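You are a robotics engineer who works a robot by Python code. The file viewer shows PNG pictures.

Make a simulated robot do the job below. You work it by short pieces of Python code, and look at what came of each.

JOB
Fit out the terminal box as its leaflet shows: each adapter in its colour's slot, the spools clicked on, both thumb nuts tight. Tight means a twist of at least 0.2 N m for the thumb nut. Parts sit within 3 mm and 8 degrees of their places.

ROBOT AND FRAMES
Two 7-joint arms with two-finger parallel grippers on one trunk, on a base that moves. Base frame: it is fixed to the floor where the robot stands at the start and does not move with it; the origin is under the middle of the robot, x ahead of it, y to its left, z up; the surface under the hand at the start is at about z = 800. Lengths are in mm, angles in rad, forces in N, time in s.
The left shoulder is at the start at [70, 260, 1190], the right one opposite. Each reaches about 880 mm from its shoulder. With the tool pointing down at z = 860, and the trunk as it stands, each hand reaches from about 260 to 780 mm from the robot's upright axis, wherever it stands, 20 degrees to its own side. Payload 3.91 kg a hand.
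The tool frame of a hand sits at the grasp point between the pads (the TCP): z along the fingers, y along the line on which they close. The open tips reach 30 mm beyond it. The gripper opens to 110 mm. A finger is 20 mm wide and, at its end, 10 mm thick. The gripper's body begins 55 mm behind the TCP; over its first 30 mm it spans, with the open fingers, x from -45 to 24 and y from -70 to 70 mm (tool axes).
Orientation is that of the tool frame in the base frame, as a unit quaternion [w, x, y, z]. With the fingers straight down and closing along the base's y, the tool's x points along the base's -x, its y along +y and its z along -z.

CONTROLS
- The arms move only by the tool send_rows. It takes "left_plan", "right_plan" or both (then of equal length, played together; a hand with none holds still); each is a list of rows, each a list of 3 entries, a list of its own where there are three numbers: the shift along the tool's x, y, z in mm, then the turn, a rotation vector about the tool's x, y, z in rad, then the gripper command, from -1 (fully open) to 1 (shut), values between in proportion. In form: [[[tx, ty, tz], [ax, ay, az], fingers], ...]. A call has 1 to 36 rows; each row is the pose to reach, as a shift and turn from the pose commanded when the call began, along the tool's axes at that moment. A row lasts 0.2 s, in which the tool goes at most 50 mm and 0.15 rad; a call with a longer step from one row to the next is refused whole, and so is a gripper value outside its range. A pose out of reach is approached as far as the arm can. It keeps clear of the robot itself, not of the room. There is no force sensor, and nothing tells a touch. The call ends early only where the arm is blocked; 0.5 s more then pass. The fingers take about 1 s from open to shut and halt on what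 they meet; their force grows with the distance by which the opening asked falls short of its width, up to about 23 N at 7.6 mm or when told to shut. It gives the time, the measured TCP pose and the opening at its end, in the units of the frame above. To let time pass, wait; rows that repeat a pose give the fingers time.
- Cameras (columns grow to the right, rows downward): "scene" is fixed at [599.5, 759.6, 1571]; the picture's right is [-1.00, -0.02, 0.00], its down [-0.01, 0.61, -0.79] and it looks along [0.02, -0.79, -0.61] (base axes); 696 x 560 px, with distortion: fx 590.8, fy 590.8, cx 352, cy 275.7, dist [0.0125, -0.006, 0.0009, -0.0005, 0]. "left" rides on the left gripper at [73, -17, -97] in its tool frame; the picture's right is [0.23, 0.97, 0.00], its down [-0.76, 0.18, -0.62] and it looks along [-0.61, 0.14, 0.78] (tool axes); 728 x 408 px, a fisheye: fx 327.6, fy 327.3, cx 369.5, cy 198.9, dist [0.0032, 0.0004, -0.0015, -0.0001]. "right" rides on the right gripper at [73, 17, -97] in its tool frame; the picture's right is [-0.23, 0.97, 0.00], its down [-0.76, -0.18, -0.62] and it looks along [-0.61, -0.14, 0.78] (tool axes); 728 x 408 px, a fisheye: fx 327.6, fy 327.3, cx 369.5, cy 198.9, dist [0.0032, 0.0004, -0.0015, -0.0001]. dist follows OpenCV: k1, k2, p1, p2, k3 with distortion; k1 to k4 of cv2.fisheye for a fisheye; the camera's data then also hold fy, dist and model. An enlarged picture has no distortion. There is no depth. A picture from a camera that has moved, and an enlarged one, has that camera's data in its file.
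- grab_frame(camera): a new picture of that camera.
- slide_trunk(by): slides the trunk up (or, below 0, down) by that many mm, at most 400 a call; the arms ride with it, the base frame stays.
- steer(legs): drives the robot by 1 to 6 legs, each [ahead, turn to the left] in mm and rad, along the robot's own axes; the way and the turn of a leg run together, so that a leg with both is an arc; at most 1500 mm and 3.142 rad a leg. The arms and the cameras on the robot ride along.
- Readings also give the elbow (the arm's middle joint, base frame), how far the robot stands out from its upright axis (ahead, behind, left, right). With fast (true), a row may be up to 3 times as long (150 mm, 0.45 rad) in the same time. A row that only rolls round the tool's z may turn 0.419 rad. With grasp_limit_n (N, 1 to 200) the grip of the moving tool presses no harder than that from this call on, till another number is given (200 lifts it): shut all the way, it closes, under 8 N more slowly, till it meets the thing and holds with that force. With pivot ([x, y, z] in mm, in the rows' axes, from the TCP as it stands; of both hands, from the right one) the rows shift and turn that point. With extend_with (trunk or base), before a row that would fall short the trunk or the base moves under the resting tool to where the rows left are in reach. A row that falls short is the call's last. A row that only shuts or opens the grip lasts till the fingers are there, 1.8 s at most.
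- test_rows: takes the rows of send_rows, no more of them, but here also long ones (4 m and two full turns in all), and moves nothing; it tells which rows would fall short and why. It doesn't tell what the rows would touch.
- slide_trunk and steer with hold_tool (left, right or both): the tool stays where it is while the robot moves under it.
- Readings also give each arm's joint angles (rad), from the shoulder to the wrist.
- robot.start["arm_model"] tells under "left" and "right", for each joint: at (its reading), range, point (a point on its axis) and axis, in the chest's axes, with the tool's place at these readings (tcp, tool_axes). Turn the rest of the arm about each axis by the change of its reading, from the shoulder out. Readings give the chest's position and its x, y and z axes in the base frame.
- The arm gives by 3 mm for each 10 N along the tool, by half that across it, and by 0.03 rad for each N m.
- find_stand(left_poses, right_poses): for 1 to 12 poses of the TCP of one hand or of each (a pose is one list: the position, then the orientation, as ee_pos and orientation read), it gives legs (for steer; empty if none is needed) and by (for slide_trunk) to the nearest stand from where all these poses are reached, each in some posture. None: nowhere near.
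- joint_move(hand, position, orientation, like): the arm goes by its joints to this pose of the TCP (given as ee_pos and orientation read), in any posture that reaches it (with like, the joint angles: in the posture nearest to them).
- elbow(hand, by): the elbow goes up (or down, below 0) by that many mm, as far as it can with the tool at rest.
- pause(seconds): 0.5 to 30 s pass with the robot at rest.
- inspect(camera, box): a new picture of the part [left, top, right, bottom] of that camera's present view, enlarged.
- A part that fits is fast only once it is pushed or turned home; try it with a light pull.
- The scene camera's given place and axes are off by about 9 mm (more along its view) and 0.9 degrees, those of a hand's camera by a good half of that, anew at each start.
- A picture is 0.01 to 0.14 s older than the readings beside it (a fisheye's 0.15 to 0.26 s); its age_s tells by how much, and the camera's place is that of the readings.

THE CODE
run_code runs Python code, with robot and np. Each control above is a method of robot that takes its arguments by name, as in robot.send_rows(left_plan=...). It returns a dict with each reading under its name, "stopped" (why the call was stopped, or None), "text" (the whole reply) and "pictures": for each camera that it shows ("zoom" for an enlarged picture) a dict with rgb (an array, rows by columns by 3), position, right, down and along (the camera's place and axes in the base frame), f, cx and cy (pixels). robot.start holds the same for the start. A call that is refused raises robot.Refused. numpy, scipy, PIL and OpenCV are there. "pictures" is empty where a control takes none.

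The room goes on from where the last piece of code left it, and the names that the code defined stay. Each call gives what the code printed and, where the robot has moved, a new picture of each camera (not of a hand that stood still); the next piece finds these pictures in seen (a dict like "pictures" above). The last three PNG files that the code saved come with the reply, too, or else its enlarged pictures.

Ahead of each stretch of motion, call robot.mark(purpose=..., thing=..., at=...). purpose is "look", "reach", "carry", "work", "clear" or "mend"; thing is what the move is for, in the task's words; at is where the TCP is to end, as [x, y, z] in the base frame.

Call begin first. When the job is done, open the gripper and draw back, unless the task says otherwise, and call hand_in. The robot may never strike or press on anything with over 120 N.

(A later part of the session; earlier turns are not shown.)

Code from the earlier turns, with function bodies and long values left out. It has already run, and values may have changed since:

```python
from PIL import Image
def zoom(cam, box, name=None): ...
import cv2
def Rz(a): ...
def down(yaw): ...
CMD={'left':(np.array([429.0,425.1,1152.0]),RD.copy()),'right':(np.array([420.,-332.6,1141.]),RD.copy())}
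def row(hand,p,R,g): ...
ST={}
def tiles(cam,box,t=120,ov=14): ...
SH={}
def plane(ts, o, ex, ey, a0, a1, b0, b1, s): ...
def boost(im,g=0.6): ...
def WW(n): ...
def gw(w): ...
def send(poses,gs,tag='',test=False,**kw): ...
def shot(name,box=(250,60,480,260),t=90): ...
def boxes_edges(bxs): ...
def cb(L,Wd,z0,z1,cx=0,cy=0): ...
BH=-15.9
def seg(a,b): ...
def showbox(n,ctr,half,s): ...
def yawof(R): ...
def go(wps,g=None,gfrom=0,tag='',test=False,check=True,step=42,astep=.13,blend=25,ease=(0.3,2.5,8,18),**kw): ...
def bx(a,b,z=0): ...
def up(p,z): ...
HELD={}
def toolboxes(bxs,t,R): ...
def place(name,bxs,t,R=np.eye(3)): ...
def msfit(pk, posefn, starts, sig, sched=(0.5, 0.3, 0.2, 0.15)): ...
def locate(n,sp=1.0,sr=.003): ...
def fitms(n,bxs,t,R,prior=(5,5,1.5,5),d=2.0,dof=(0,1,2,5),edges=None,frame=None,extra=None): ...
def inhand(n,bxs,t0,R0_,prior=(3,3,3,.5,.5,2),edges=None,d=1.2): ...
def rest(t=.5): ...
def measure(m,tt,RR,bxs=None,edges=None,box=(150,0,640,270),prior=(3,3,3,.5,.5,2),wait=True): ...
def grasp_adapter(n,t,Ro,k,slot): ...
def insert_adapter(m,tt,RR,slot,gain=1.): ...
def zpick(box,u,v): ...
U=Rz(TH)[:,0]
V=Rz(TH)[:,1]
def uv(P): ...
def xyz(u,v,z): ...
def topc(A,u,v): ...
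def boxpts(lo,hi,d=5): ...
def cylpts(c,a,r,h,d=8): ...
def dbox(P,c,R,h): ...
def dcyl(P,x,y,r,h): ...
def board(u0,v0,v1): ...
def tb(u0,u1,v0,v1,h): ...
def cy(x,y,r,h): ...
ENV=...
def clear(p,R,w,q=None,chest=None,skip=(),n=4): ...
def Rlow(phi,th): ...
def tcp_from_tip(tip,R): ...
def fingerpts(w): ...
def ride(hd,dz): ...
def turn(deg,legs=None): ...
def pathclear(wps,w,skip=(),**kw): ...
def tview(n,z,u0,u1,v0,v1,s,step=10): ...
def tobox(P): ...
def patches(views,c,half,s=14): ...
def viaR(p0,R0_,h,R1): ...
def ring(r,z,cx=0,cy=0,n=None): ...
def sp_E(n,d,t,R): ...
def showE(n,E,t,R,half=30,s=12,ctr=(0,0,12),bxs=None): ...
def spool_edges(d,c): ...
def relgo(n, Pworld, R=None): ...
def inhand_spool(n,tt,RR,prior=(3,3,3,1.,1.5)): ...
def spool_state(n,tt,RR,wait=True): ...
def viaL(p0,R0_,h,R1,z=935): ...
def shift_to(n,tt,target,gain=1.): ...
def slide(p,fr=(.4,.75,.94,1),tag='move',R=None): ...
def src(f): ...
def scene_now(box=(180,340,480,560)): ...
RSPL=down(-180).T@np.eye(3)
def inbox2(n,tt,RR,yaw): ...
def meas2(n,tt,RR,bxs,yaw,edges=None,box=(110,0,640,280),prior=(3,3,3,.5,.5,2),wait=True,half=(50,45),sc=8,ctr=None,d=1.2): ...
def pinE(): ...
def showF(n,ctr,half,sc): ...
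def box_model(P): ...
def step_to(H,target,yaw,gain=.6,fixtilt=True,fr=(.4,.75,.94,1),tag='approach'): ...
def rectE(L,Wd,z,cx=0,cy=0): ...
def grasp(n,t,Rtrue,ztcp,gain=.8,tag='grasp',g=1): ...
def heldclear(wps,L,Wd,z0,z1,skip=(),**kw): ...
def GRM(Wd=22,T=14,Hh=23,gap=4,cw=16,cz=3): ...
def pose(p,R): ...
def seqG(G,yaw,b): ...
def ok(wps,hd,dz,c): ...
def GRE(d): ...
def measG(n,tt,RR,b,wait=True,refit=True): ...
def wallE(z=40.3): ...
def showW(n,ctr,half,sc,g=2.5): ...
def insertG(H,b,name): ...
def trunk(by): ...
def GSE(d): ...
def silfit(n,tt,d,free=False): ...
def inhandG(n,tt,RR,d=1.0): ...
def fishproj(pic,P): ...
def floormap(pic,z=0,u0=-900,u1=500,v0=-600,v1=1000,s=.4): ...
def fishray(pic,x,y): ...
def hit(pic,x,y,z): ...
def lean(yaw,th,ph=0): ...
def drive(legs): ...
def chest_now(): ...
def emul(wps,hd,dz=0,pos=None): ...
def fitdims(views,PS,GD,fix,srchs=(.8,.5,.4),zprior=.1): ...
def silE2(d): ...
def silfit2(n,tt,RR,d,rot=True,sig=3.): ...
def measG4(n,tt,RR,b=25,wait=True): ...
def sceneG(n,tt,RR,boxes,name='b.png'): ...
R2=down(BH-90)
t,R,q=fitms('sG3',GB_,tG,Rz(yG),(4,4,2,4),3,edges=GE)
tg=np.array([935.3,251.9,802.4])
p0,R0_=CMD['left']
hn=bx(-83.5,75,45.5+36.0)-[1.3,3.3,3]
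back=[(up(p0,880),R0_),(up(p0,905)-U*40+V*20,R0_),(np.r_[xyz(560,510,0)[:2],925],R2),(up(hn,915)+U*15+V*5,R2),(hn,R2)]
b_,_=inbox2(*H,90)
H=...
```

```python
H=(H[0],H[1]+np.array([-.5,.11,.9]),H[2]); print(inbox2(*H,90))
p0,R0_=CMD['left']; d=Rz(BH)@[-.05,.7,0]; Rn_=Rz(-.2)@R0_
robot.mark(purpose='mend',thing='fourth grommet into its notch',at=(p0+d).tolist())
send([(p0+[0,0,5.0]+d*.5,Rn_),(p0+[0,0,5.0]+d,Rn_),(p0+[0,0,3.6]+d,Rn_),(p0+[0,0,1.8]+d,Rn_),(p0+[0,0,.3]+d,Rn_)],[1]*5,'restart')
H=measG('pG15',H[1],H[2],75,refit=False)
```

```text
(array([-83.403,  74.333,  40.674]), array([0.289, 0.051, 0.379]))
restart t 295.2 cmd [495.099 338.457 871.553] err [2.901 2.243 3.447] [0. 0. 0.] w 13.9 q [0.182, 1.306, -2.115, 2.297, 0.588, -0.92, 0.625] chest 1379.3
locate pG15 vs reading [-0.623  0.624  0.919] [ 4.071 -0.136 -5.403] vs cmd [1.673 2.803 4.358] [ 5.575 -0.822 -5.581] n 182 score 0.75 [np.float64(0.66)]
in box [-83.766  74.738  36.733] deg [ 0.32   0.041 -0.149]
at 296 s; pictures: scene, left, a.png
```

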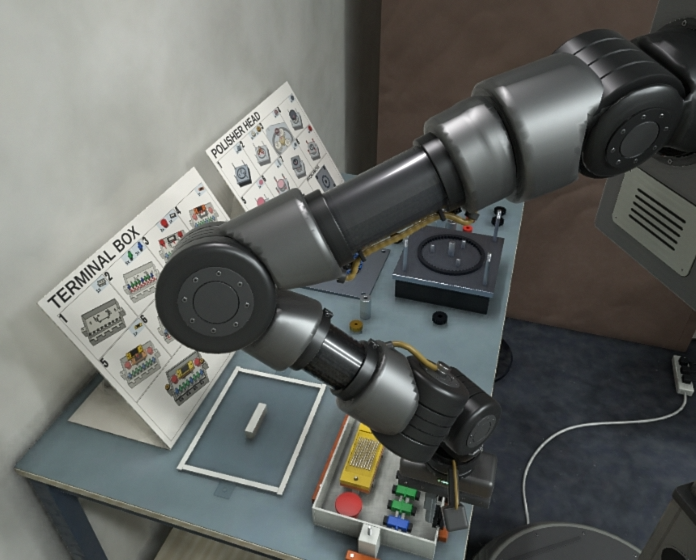

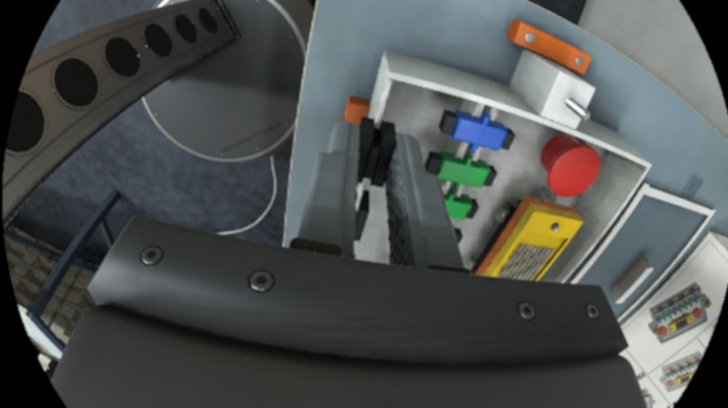

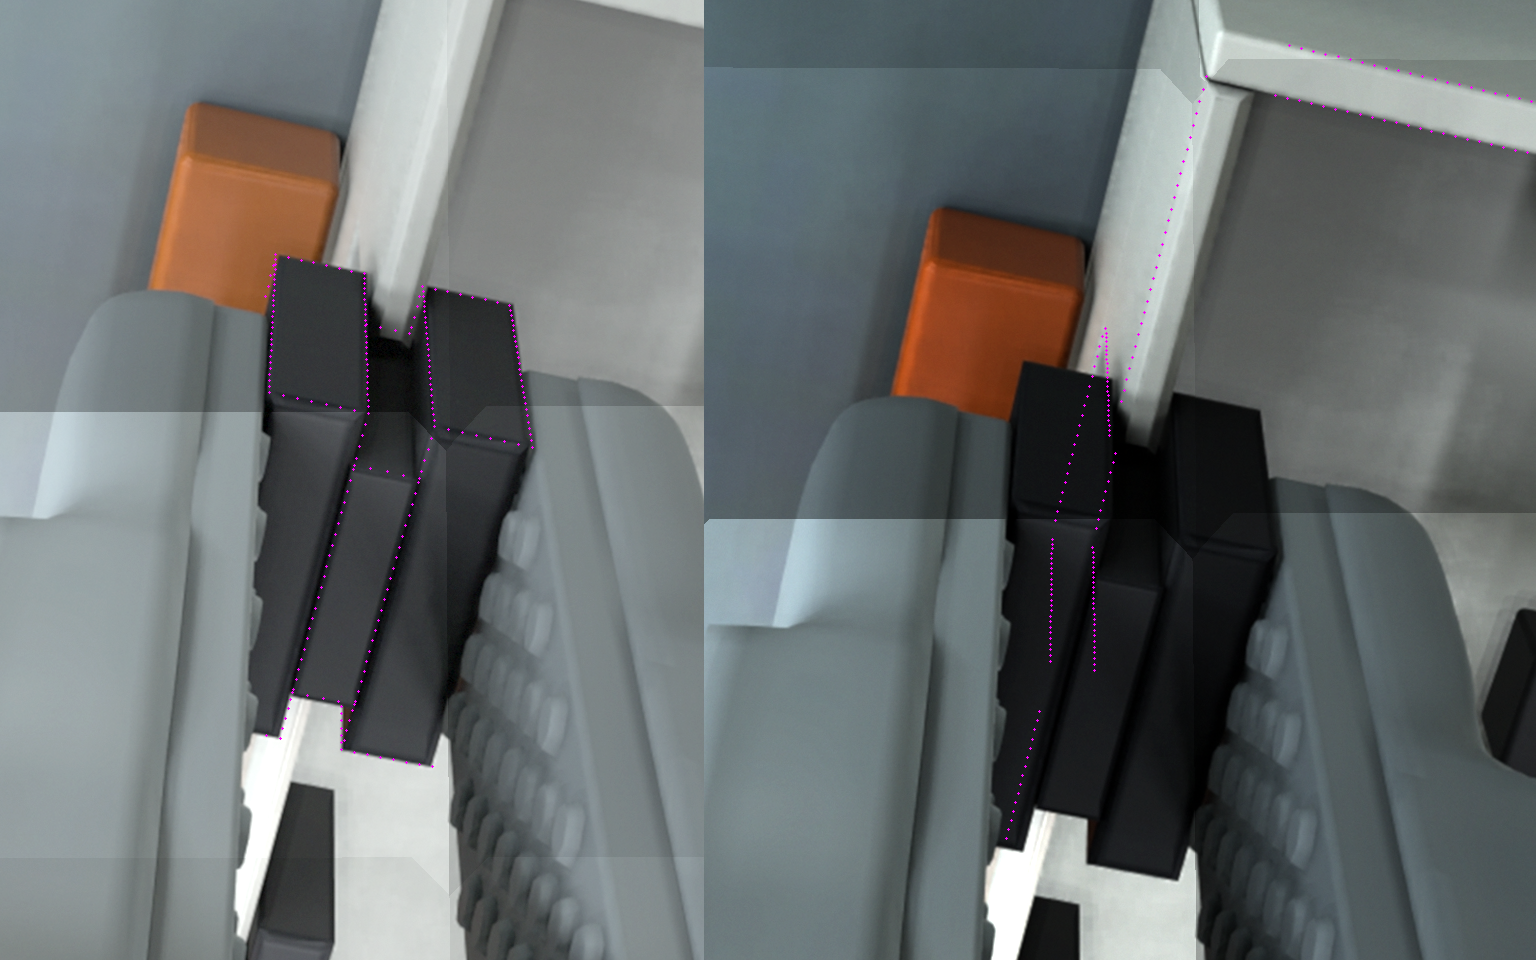

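```python
robot.mark(purpose='carry',thing='fourth grommet into its notch',at=(bx(-83.5,75,21)+[0,0,37]).tolist())
step_to(H,(-83.5,75,20.0),90,.8,fixtilt=False,fr=(.2,.55,.82,.96,1),tag='insert')
H=measG('pG16',H[1],H[2],75,refit=False)
Image.fromarray(tview('scene',3,600,810,220,530,5,20)).save('b.png')
```

```text
move [  0.326   0.181 -16.733] [0.    0.    0.149]
insert t 296.9 cmd [495.359 338.602 854.82 ] err [2.641 2.098 5.48 ] [ 1. -2.  5.] w 13.9 q [0.192, 1.281, -2.11, 2.248, 0.541, -0.906, 0.691] chest 1379.0
locate pG16 vs reading [-1.184  0.896  0.489] [ 3.314  1.541 -4.381] vs cmd [1.522 2.945 6.339] [ 5.375 -0.212  1.321] n 162 score 0.8 [np.float64(0.71)]
in box [-83.752  75.03   21.981] deg [0.3   0.071 0.396]
at 297 s; pictures: scene, left, a.png, b.png
```

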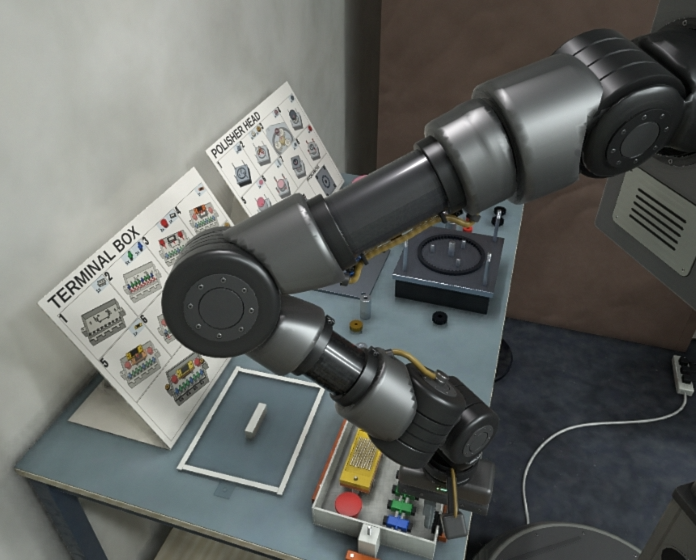

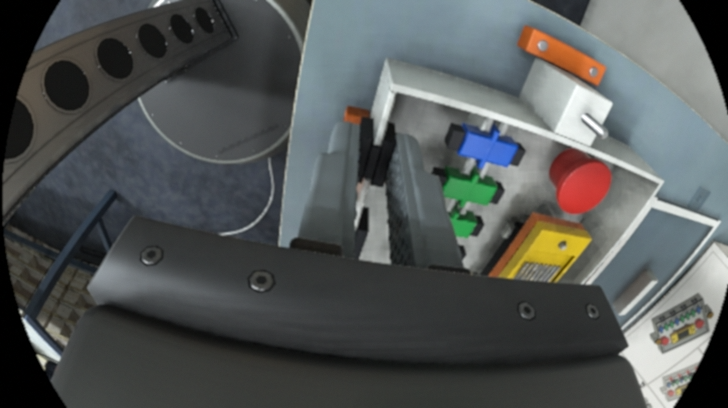

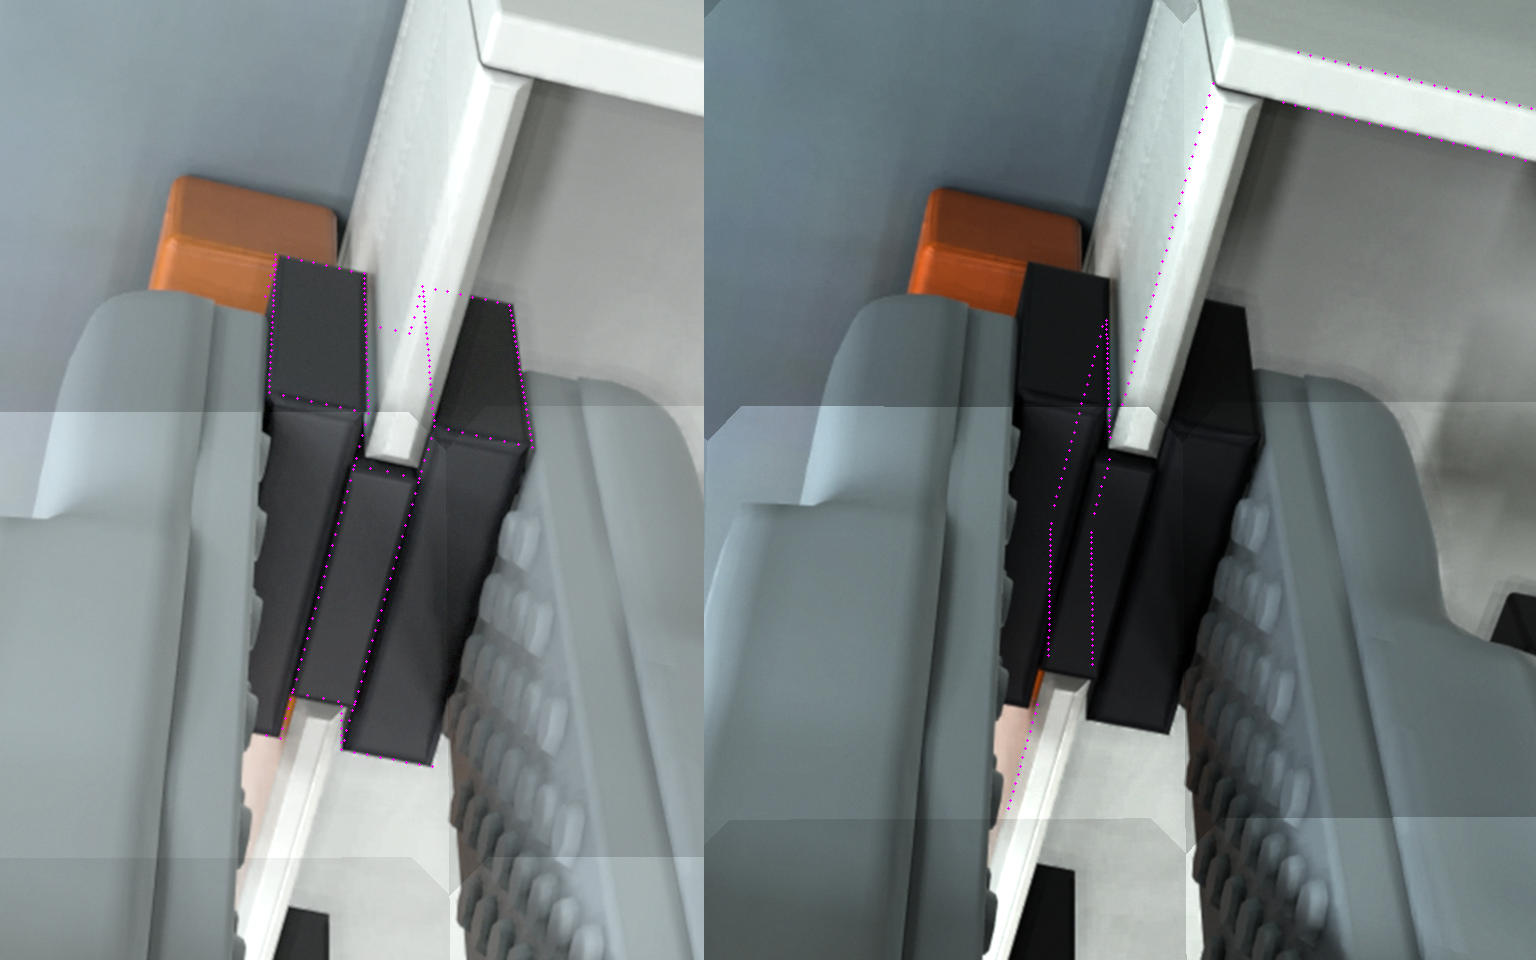

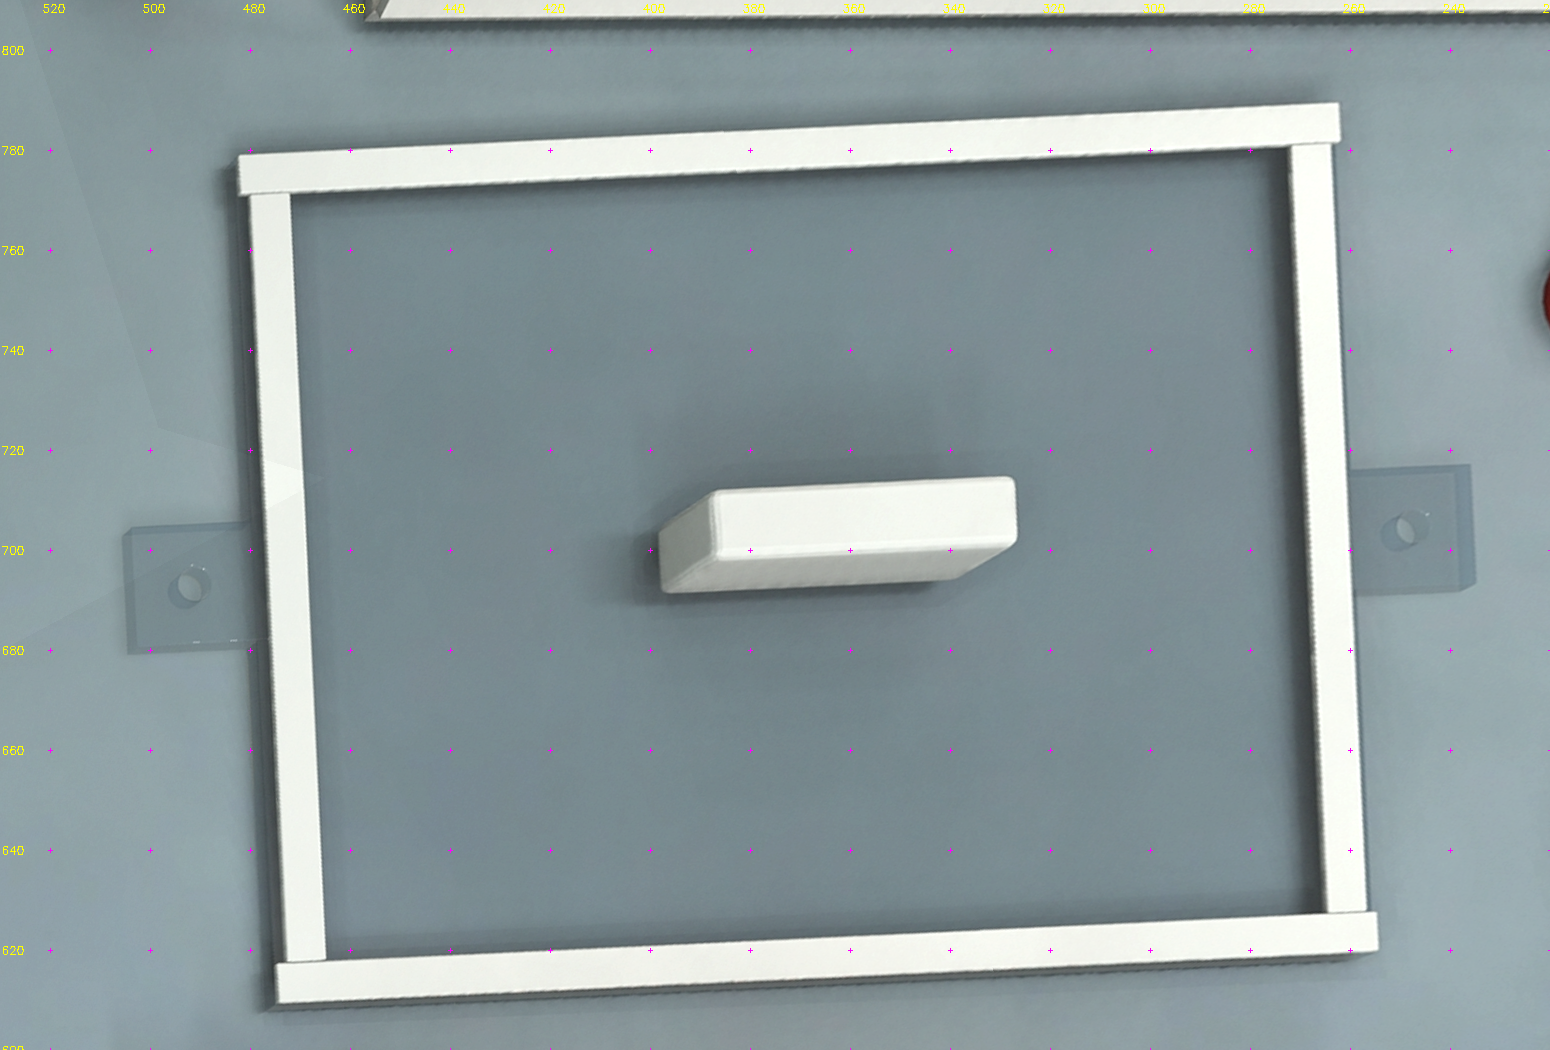

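```python
place('g4',[cb(15,22.5,0,19)],[-83.5,75,21.5])
SH['sG3l']['p']=SH['sG3l']['p0']
Image.fromarray(np.hstack([tview('sG3l',3,670,720,470,515,16,5),tview('scene',3,670,720,470,515,16,5)])).save('a.png')
p0,R0_=CMD['left']
tL=xyz(698.4,370.4,0); yL=-13.3; R1=down(yL-90)
h=tL+[0,0,60]-[2,3,3]
wps=[(up(p0,905),R0_),(up(h,905)-U*25,R1),(up(h,885),R1),(h,R1)]
go(wps,g=gw(32),test=True,blend=25,step=45); pathclear(wps,32,skip=('box',),blend=25,step=45)
R2=down(BH-90); hb=bx(0,0,62+35)
print(robot.test_rows(left_plan=[row('left',p,R,1) for p,R in wps+[(h-[0,0,25],R1),(up(h,915),R1),(up(hb,915),R2),(hb-[0,0,22],R2)]])['text'])
```

```text
13 rows: every row is in reach
13 rows; least clearances [('lid', 19.0), ('table', 27.0), ('studL', 48.9), ('foot1', 87.5), ('leaf1', 104.3)] end q [ 0.839  1.391 -1.746  1.622 -0.676 -0.16   1.174]
every row is in reach
at 297 s; pictures: scene, a.png
```

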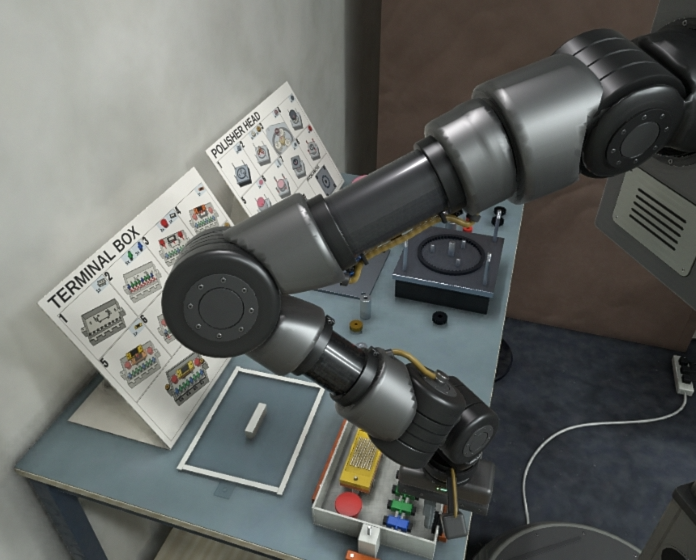

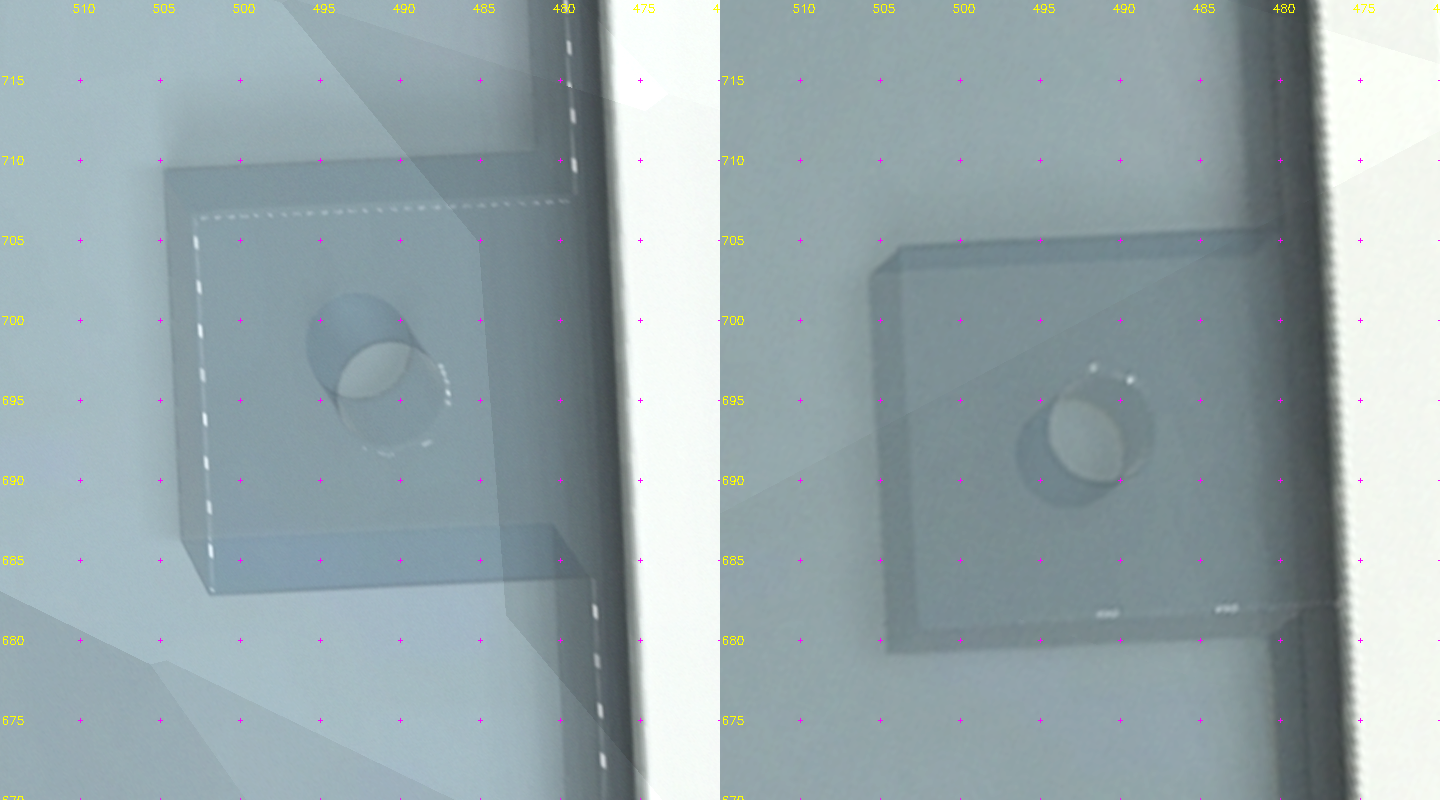

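```python
robot.mark(purpose='clear',thing='fourth grommet',at=up(p0,905).tolist())
send([(p0+[0,0,1.6],R0_),(p0+[0,0,1.6],R0_)],[1,gw(23)],'open')
robot.mark(purpose='reach',thing='lid handle',at=h.tolist())
go(wps,g=gw(32),gfrom=1.1,tag='to lid',blend=25,step=45)
rest(); shot('sL',(60,0,680,290),100)
# lid frame: x along the long side
LB=[cb(60,14,3,21.5)]
def LEf(zf=3.6,L=220,Wd=170,fw=8,hl=60,hw=14,hh=21.5,ins=2):
    E=[]
    for s_ in(1,-1):
        E+=[seg([-L/2,s_*Wd/2,zf],[L/2,s_*Wd/2,zf]),seg([-L/2+ins+fw,s_*(Wd/2-fw),zf],[L/2-ins-fw,s_*(Wd/2-fw),zf])]
        E+=[seg([s_*(L/2-ins),-Wd/2+fw,zf],[s_*(L/2-ins),Wd/2-fw,zf]),seg([s_*(L/2-ins-fw),-Wd/2+fw,zf],[s_*(L/2-ins-fw),Wd/2-fw,zf])]
    return E+boxes_edges([cb(hl,hw,3,hh)])
LE=LEf()
t,R,q=fitms('sL',LB,tL,Rz(yL+90),(4,4,3,2),2.5,edges=LE); print(t,yawof(R),q,SH['sL']['p'])
Image.fromarray(showE('sL',LE,t,R,(130,90),6.5,(0,0,5),LB)).save('a.png')
```

```text
open t 298.2 cmd [495.359 338.602 856.42 ] err [2.741 1.698 3.38 ] [ 1. -2.  5.] w 23.0 q [0.19, 1.279, -2.108, 2.248, 0.543, -0.906, 0.689] chest 1378.8
to lid t 301.0 cmd [771.726 159.196 859.445] err [2.574 1.304 2.555] [ 1. -4.  1.] w 31.8 q [0.735, 1.398, -1.611, 1.623, -0.709, -0.171, 1.159] chest 1379.0
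[773.908 160.025 803.004] 76.65440453082464 (171, np.float64(0.53), [np.float64(0.47)]) [773.666 160.815 862.532]
at 301 s; pictures: scene, left, a.png
```

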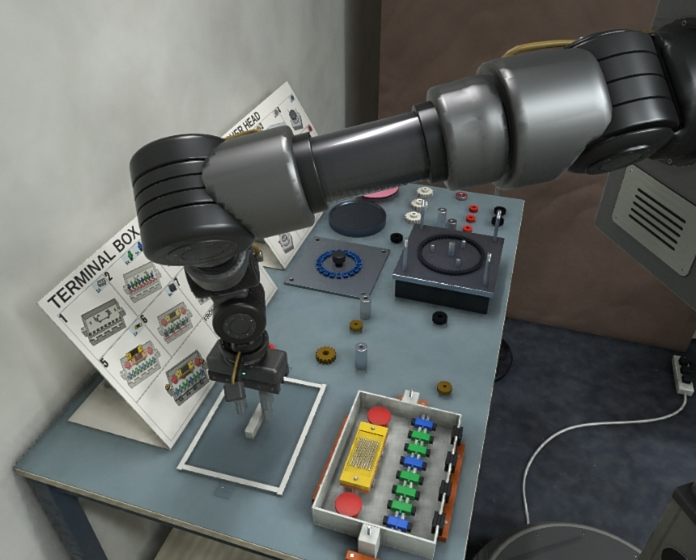

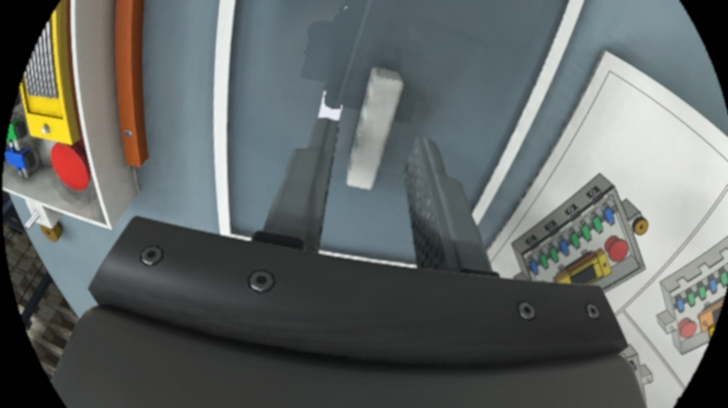

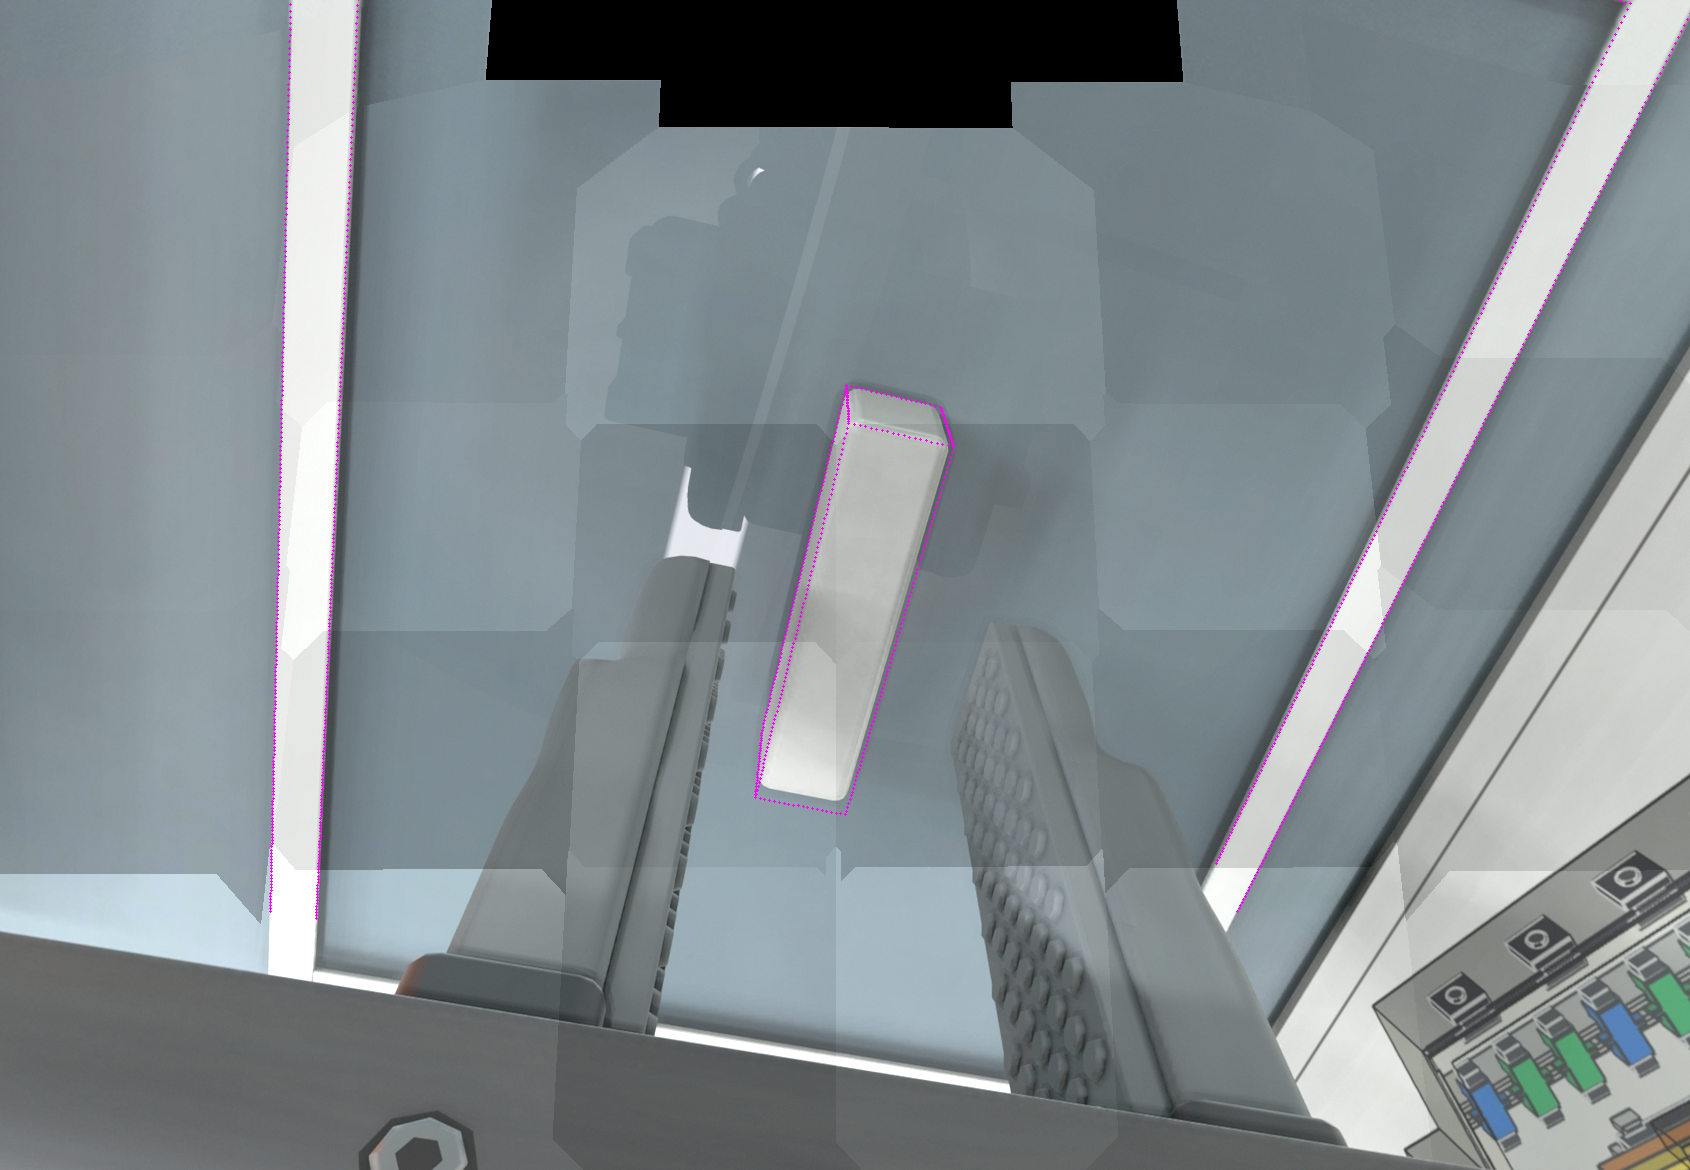

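```python
def objview(n,t,R,z,x0,x1,y0,y1,s,step=10,g=1.):
    im=boost(plane(WW(n),t+R@[0,0,z],R@[0,-1,0],R@[-1,0,0],-y1,-y0,-x1,-x0,s),g).copy()
    for b in np.arange(np.ceil(y0/step)*step,y1,step):
        u=int(round((y1-b)*s)); cv2.putText(im,'%g'%b,(u-8,12),0,0.38,(255,255,0),1)
        for a in np.arange(np.ceil(x0/step)*step,x1,step): cv2.drawMarker(im,(u,int(round((x1-a)*s))),(255,0,255),cv2.MARKER_CROSS,4,1)
    for a in np.arange(np.ceil(x0/step)*step,x1,step): cv2.putText(im,'%g'%a,(1,int((x1-a)*s)+4),0,0.38,(255,255,0),1)
    return im
tL1,RL1=t,R
Image.fromarray(np.hstack([objview('sL',t,R,3.3,-115,45,-95,95,6),objview('scene',tL,Rz(yL+90),3.3,-115,45,-30,90,6)])).save('a.png')
```

```text
at 301 s; pictures: a.png
```

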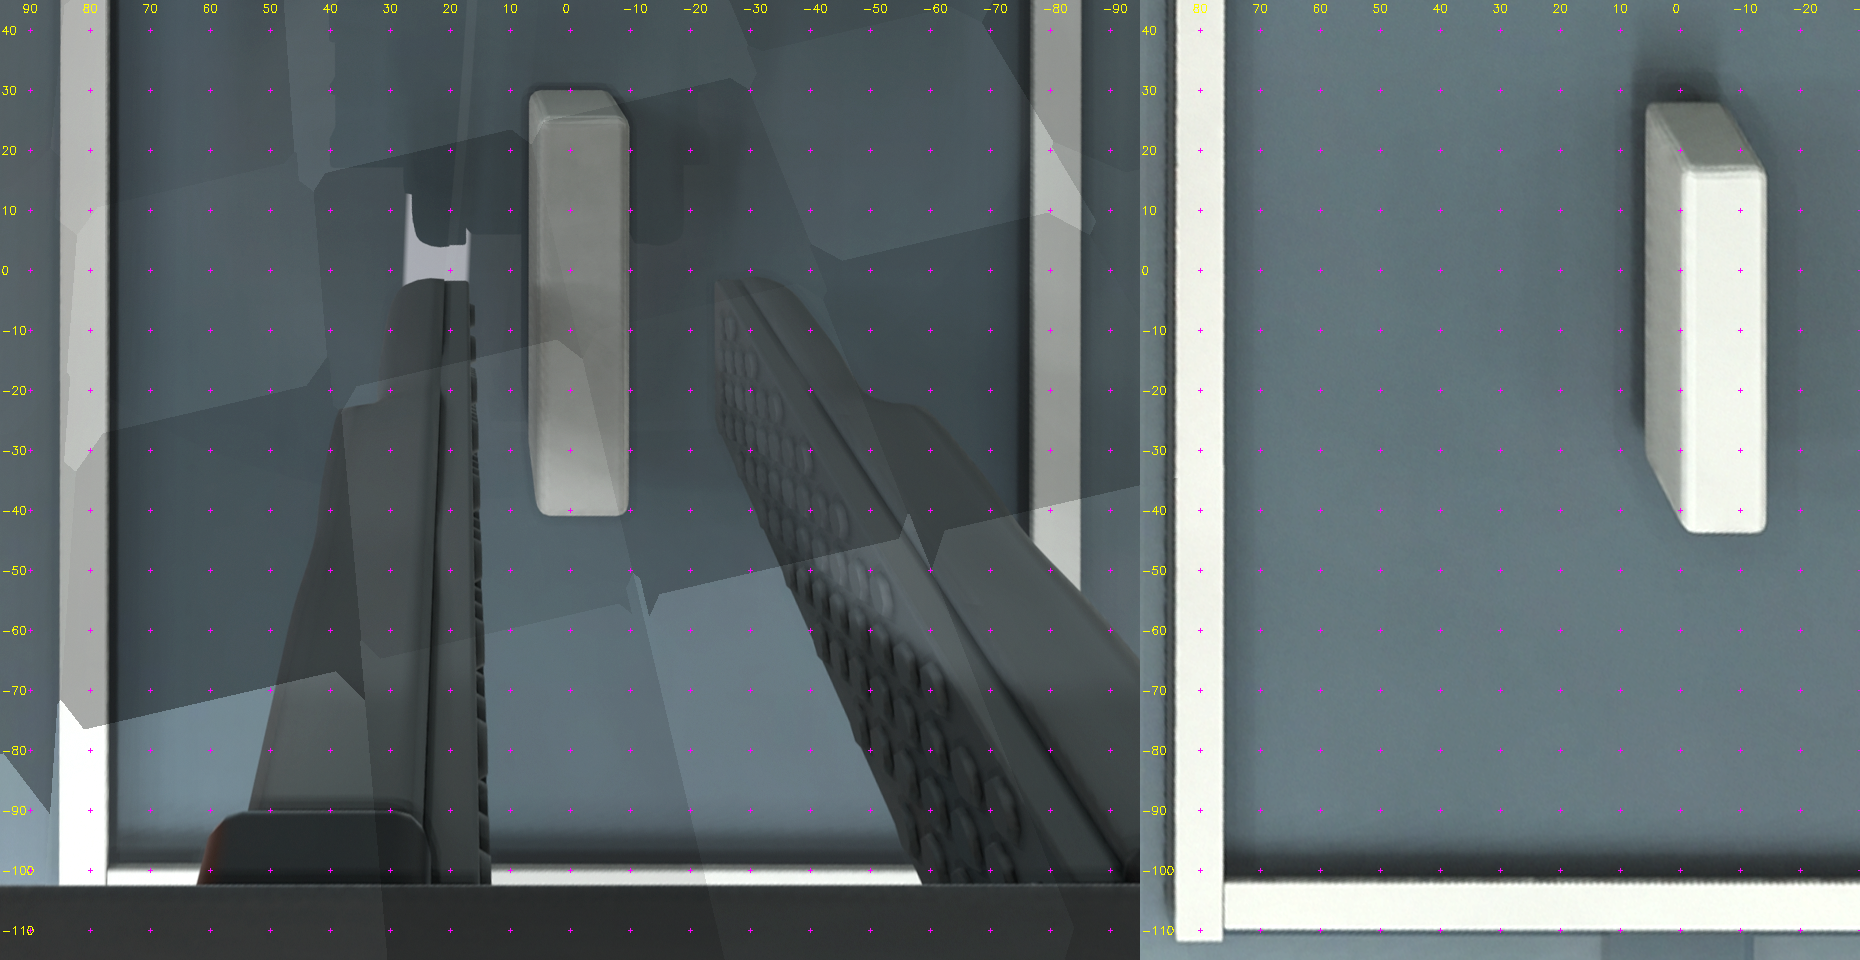

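```python
LB=[cb(60,14,3,18.0)]
def LEf2():
    E=LEf()[:8]
    return E+[seg([30,-5,3.2],[30,5,3.2]),seg([-30,-5,18.0],[-30,5,18.0]),seg([-27,7,3.2],[27,7,3.2])]
LE=LEf2()
t,R,q=fitms('sL',LB,tL1,RL1,(4,4,3,2),1,edges=LE); print(t,yawof(R),q)
robot.mark(purpose='reach',thing='lid handle',at=(t+[0,0,35.5]).tolist())
grasp('sL',t,down(yawof(R)-180),35.5,.9,'grasp lid')
rest(); shot('gL',(60,0,680,290),100)
tt,RR=inhand('gL',LB,[0,0,35.5],RSPL,prior=(3,3,3,.5,.5,1),d=2,edges=LE)
s=SH['gL']; Image.fromarray(showE('gL',LE,s['p']+s['R']@tt,s['R']@RR,(130,80),6.5,(0,0,5),LB)).save('a.png')
```

```text
[773.897 159.993 802.999] 76.61862253006495 (85, np.float64(0.83), [])
shift [  0.231  -0.823 -24.033] [-0.103  0.249 -0.178]
grasp lid t 303.1 cmd [771.934 158.456 835.412] err [2.866 2.844 2.888] [ 4. -0.  7.] w 13.6 q [0.696, 1.347, -1.621, 1.545, -0.66, -0.145, 1.138] chest 1379.1
inhand gL [-1.135  0.009 35.445] [-0.2   -0.062  0.047] (64, np.float64(0.82), [])
at 304 s; pictures: scene, left, a.png
```

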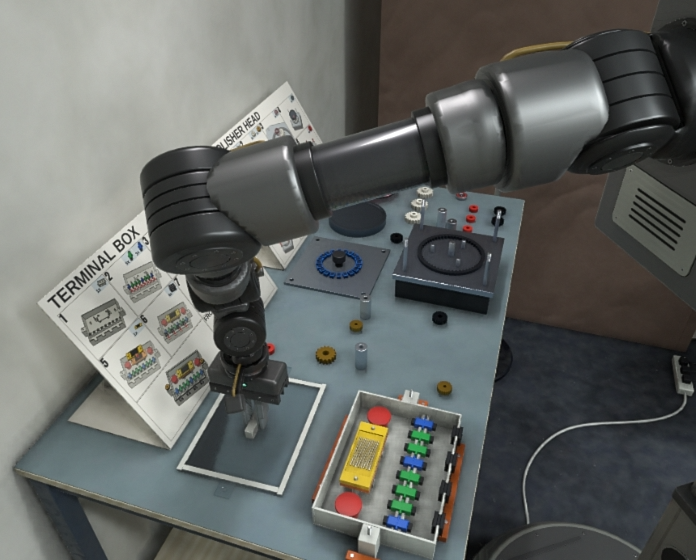

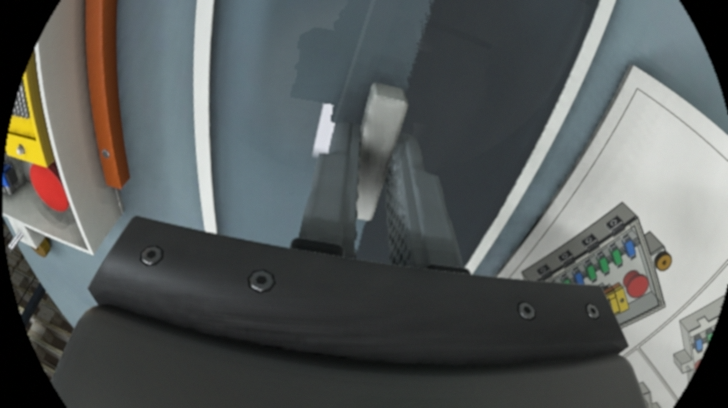

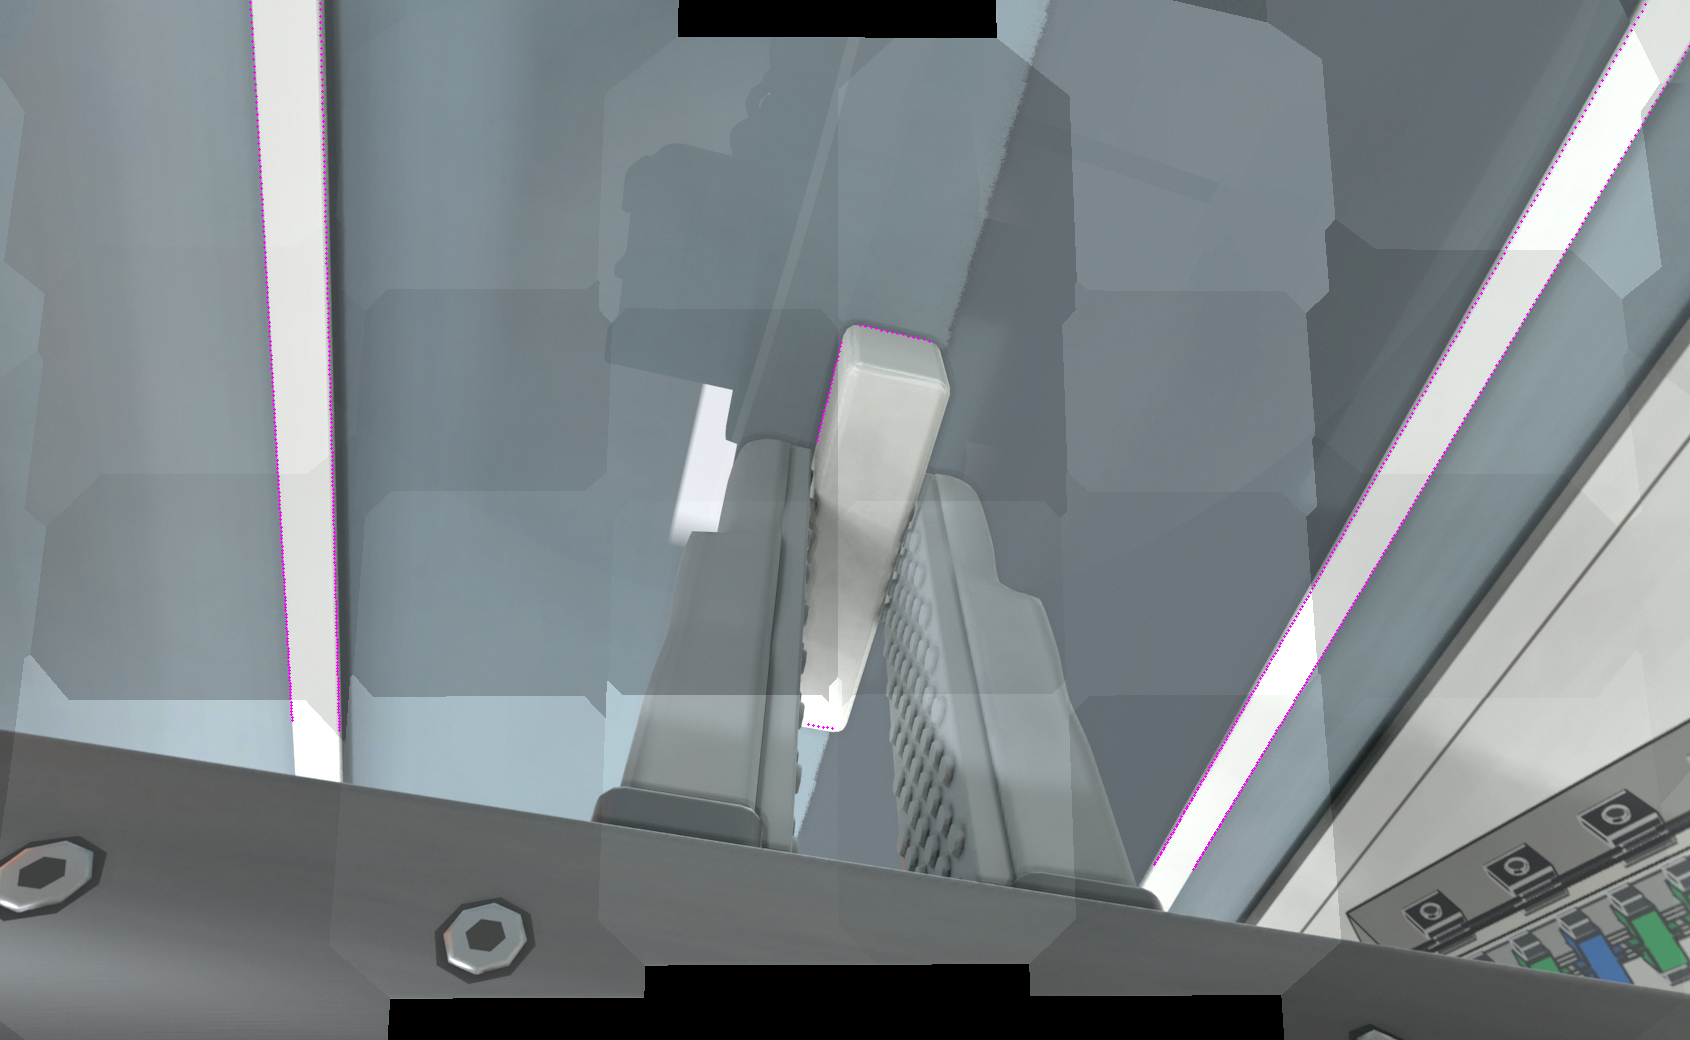

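```python
LOCC=[cb(60,14,3,19)]+[cb(220,8,2.5,3.8,0,s_*81) for s_ in(1,-1)]+[cb(8,170,2.5,3.8,s_*104,0) for s_ in(1,-1)]
p0,R0_=CMD['left']; R1=Rz(-0.1)@down(BH-90)
h=bx(0,0,62.5)-R1@tt-[2,2.8,3.2]
wps=[(up(p0,875),R0_),(up(p0,912)-U*15,R0_),(up(h,912)+U*25,R1),(h,R1)]
ENV.pop('lid',None)
heldclear(wps,268,170,32,36,blend=25)
robot.mark(purpose='carry',thing='lid',at=h.tolist())
go(wps,tag='to box',blend=25,step=40)
def measL(n,tt,RR,wait=True):
    if wait: rest()
    shot(n,(60,0,680,290),100); tt,RR=inhand(n,LB,tt,RR,prior=(1,1,1,.5,.5,.5),d=.8,edges=LE); HELD[n]=toolboxes(LOCC,tt,RR)
    locate(n,sp=1.5); p,w=inbox2(n,tt,RR,90); s=SH[n]; t=s['p']+s['R']@tt; R=s['R']@RR
    print('in box',p,'deg',w,'holes',tobox(t+R@[122,0,0]),tobox(t+R@[-122,0,0]))
    Image.fromarray(showbox(n,(0,0,41),(130,80),6.5)).save('a.png')
    return n,tt,RR
H=measL('pD1',tt,RR)
Image.fromarray(np.hstack([zoom('scene',[340,490,400,550])['rgb'],zoom('scene',[385,360,445,420])['rgb']])).save('b.png')
```

```text
held [('studR', 0.7), ('studL', 0.7), ('red', 16.4), ('box', 17.7), ('foot1', 20.4), ('leaf1', 20.9)]
to box t 306.3 cmd [555.204 244.582 897.19 ] err [4.996 3.018 3.51 ] [-2.  3.  2.] w 13.6 q [0.59, 1.449, -1.864, 2.34, -0.447, -0.82, 1.339] chest 1375.6
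inhand pD1 [-1.162  0.068 35.598] [ 0.017  0.031 -0.108] (64, np.float64(0.71), [])
locate pD1 vs reading [ 0.42   0.114 -2.62 ] [ 0.565 -0.783 -3.804] vs cmd [4.352 2.966 1.225] [-0.161  3.153 -2.814] n 154 score 0.53 [np.float64(0.53)]
in box [ 2.168  0.733 60.373] deg [-0.089 -0.012 -0.201] holes [  2.595 122.732  60.183] [   1.741 -121.266   60.562]
at 307 s; pictures: scene, left, a.png, b.png
```

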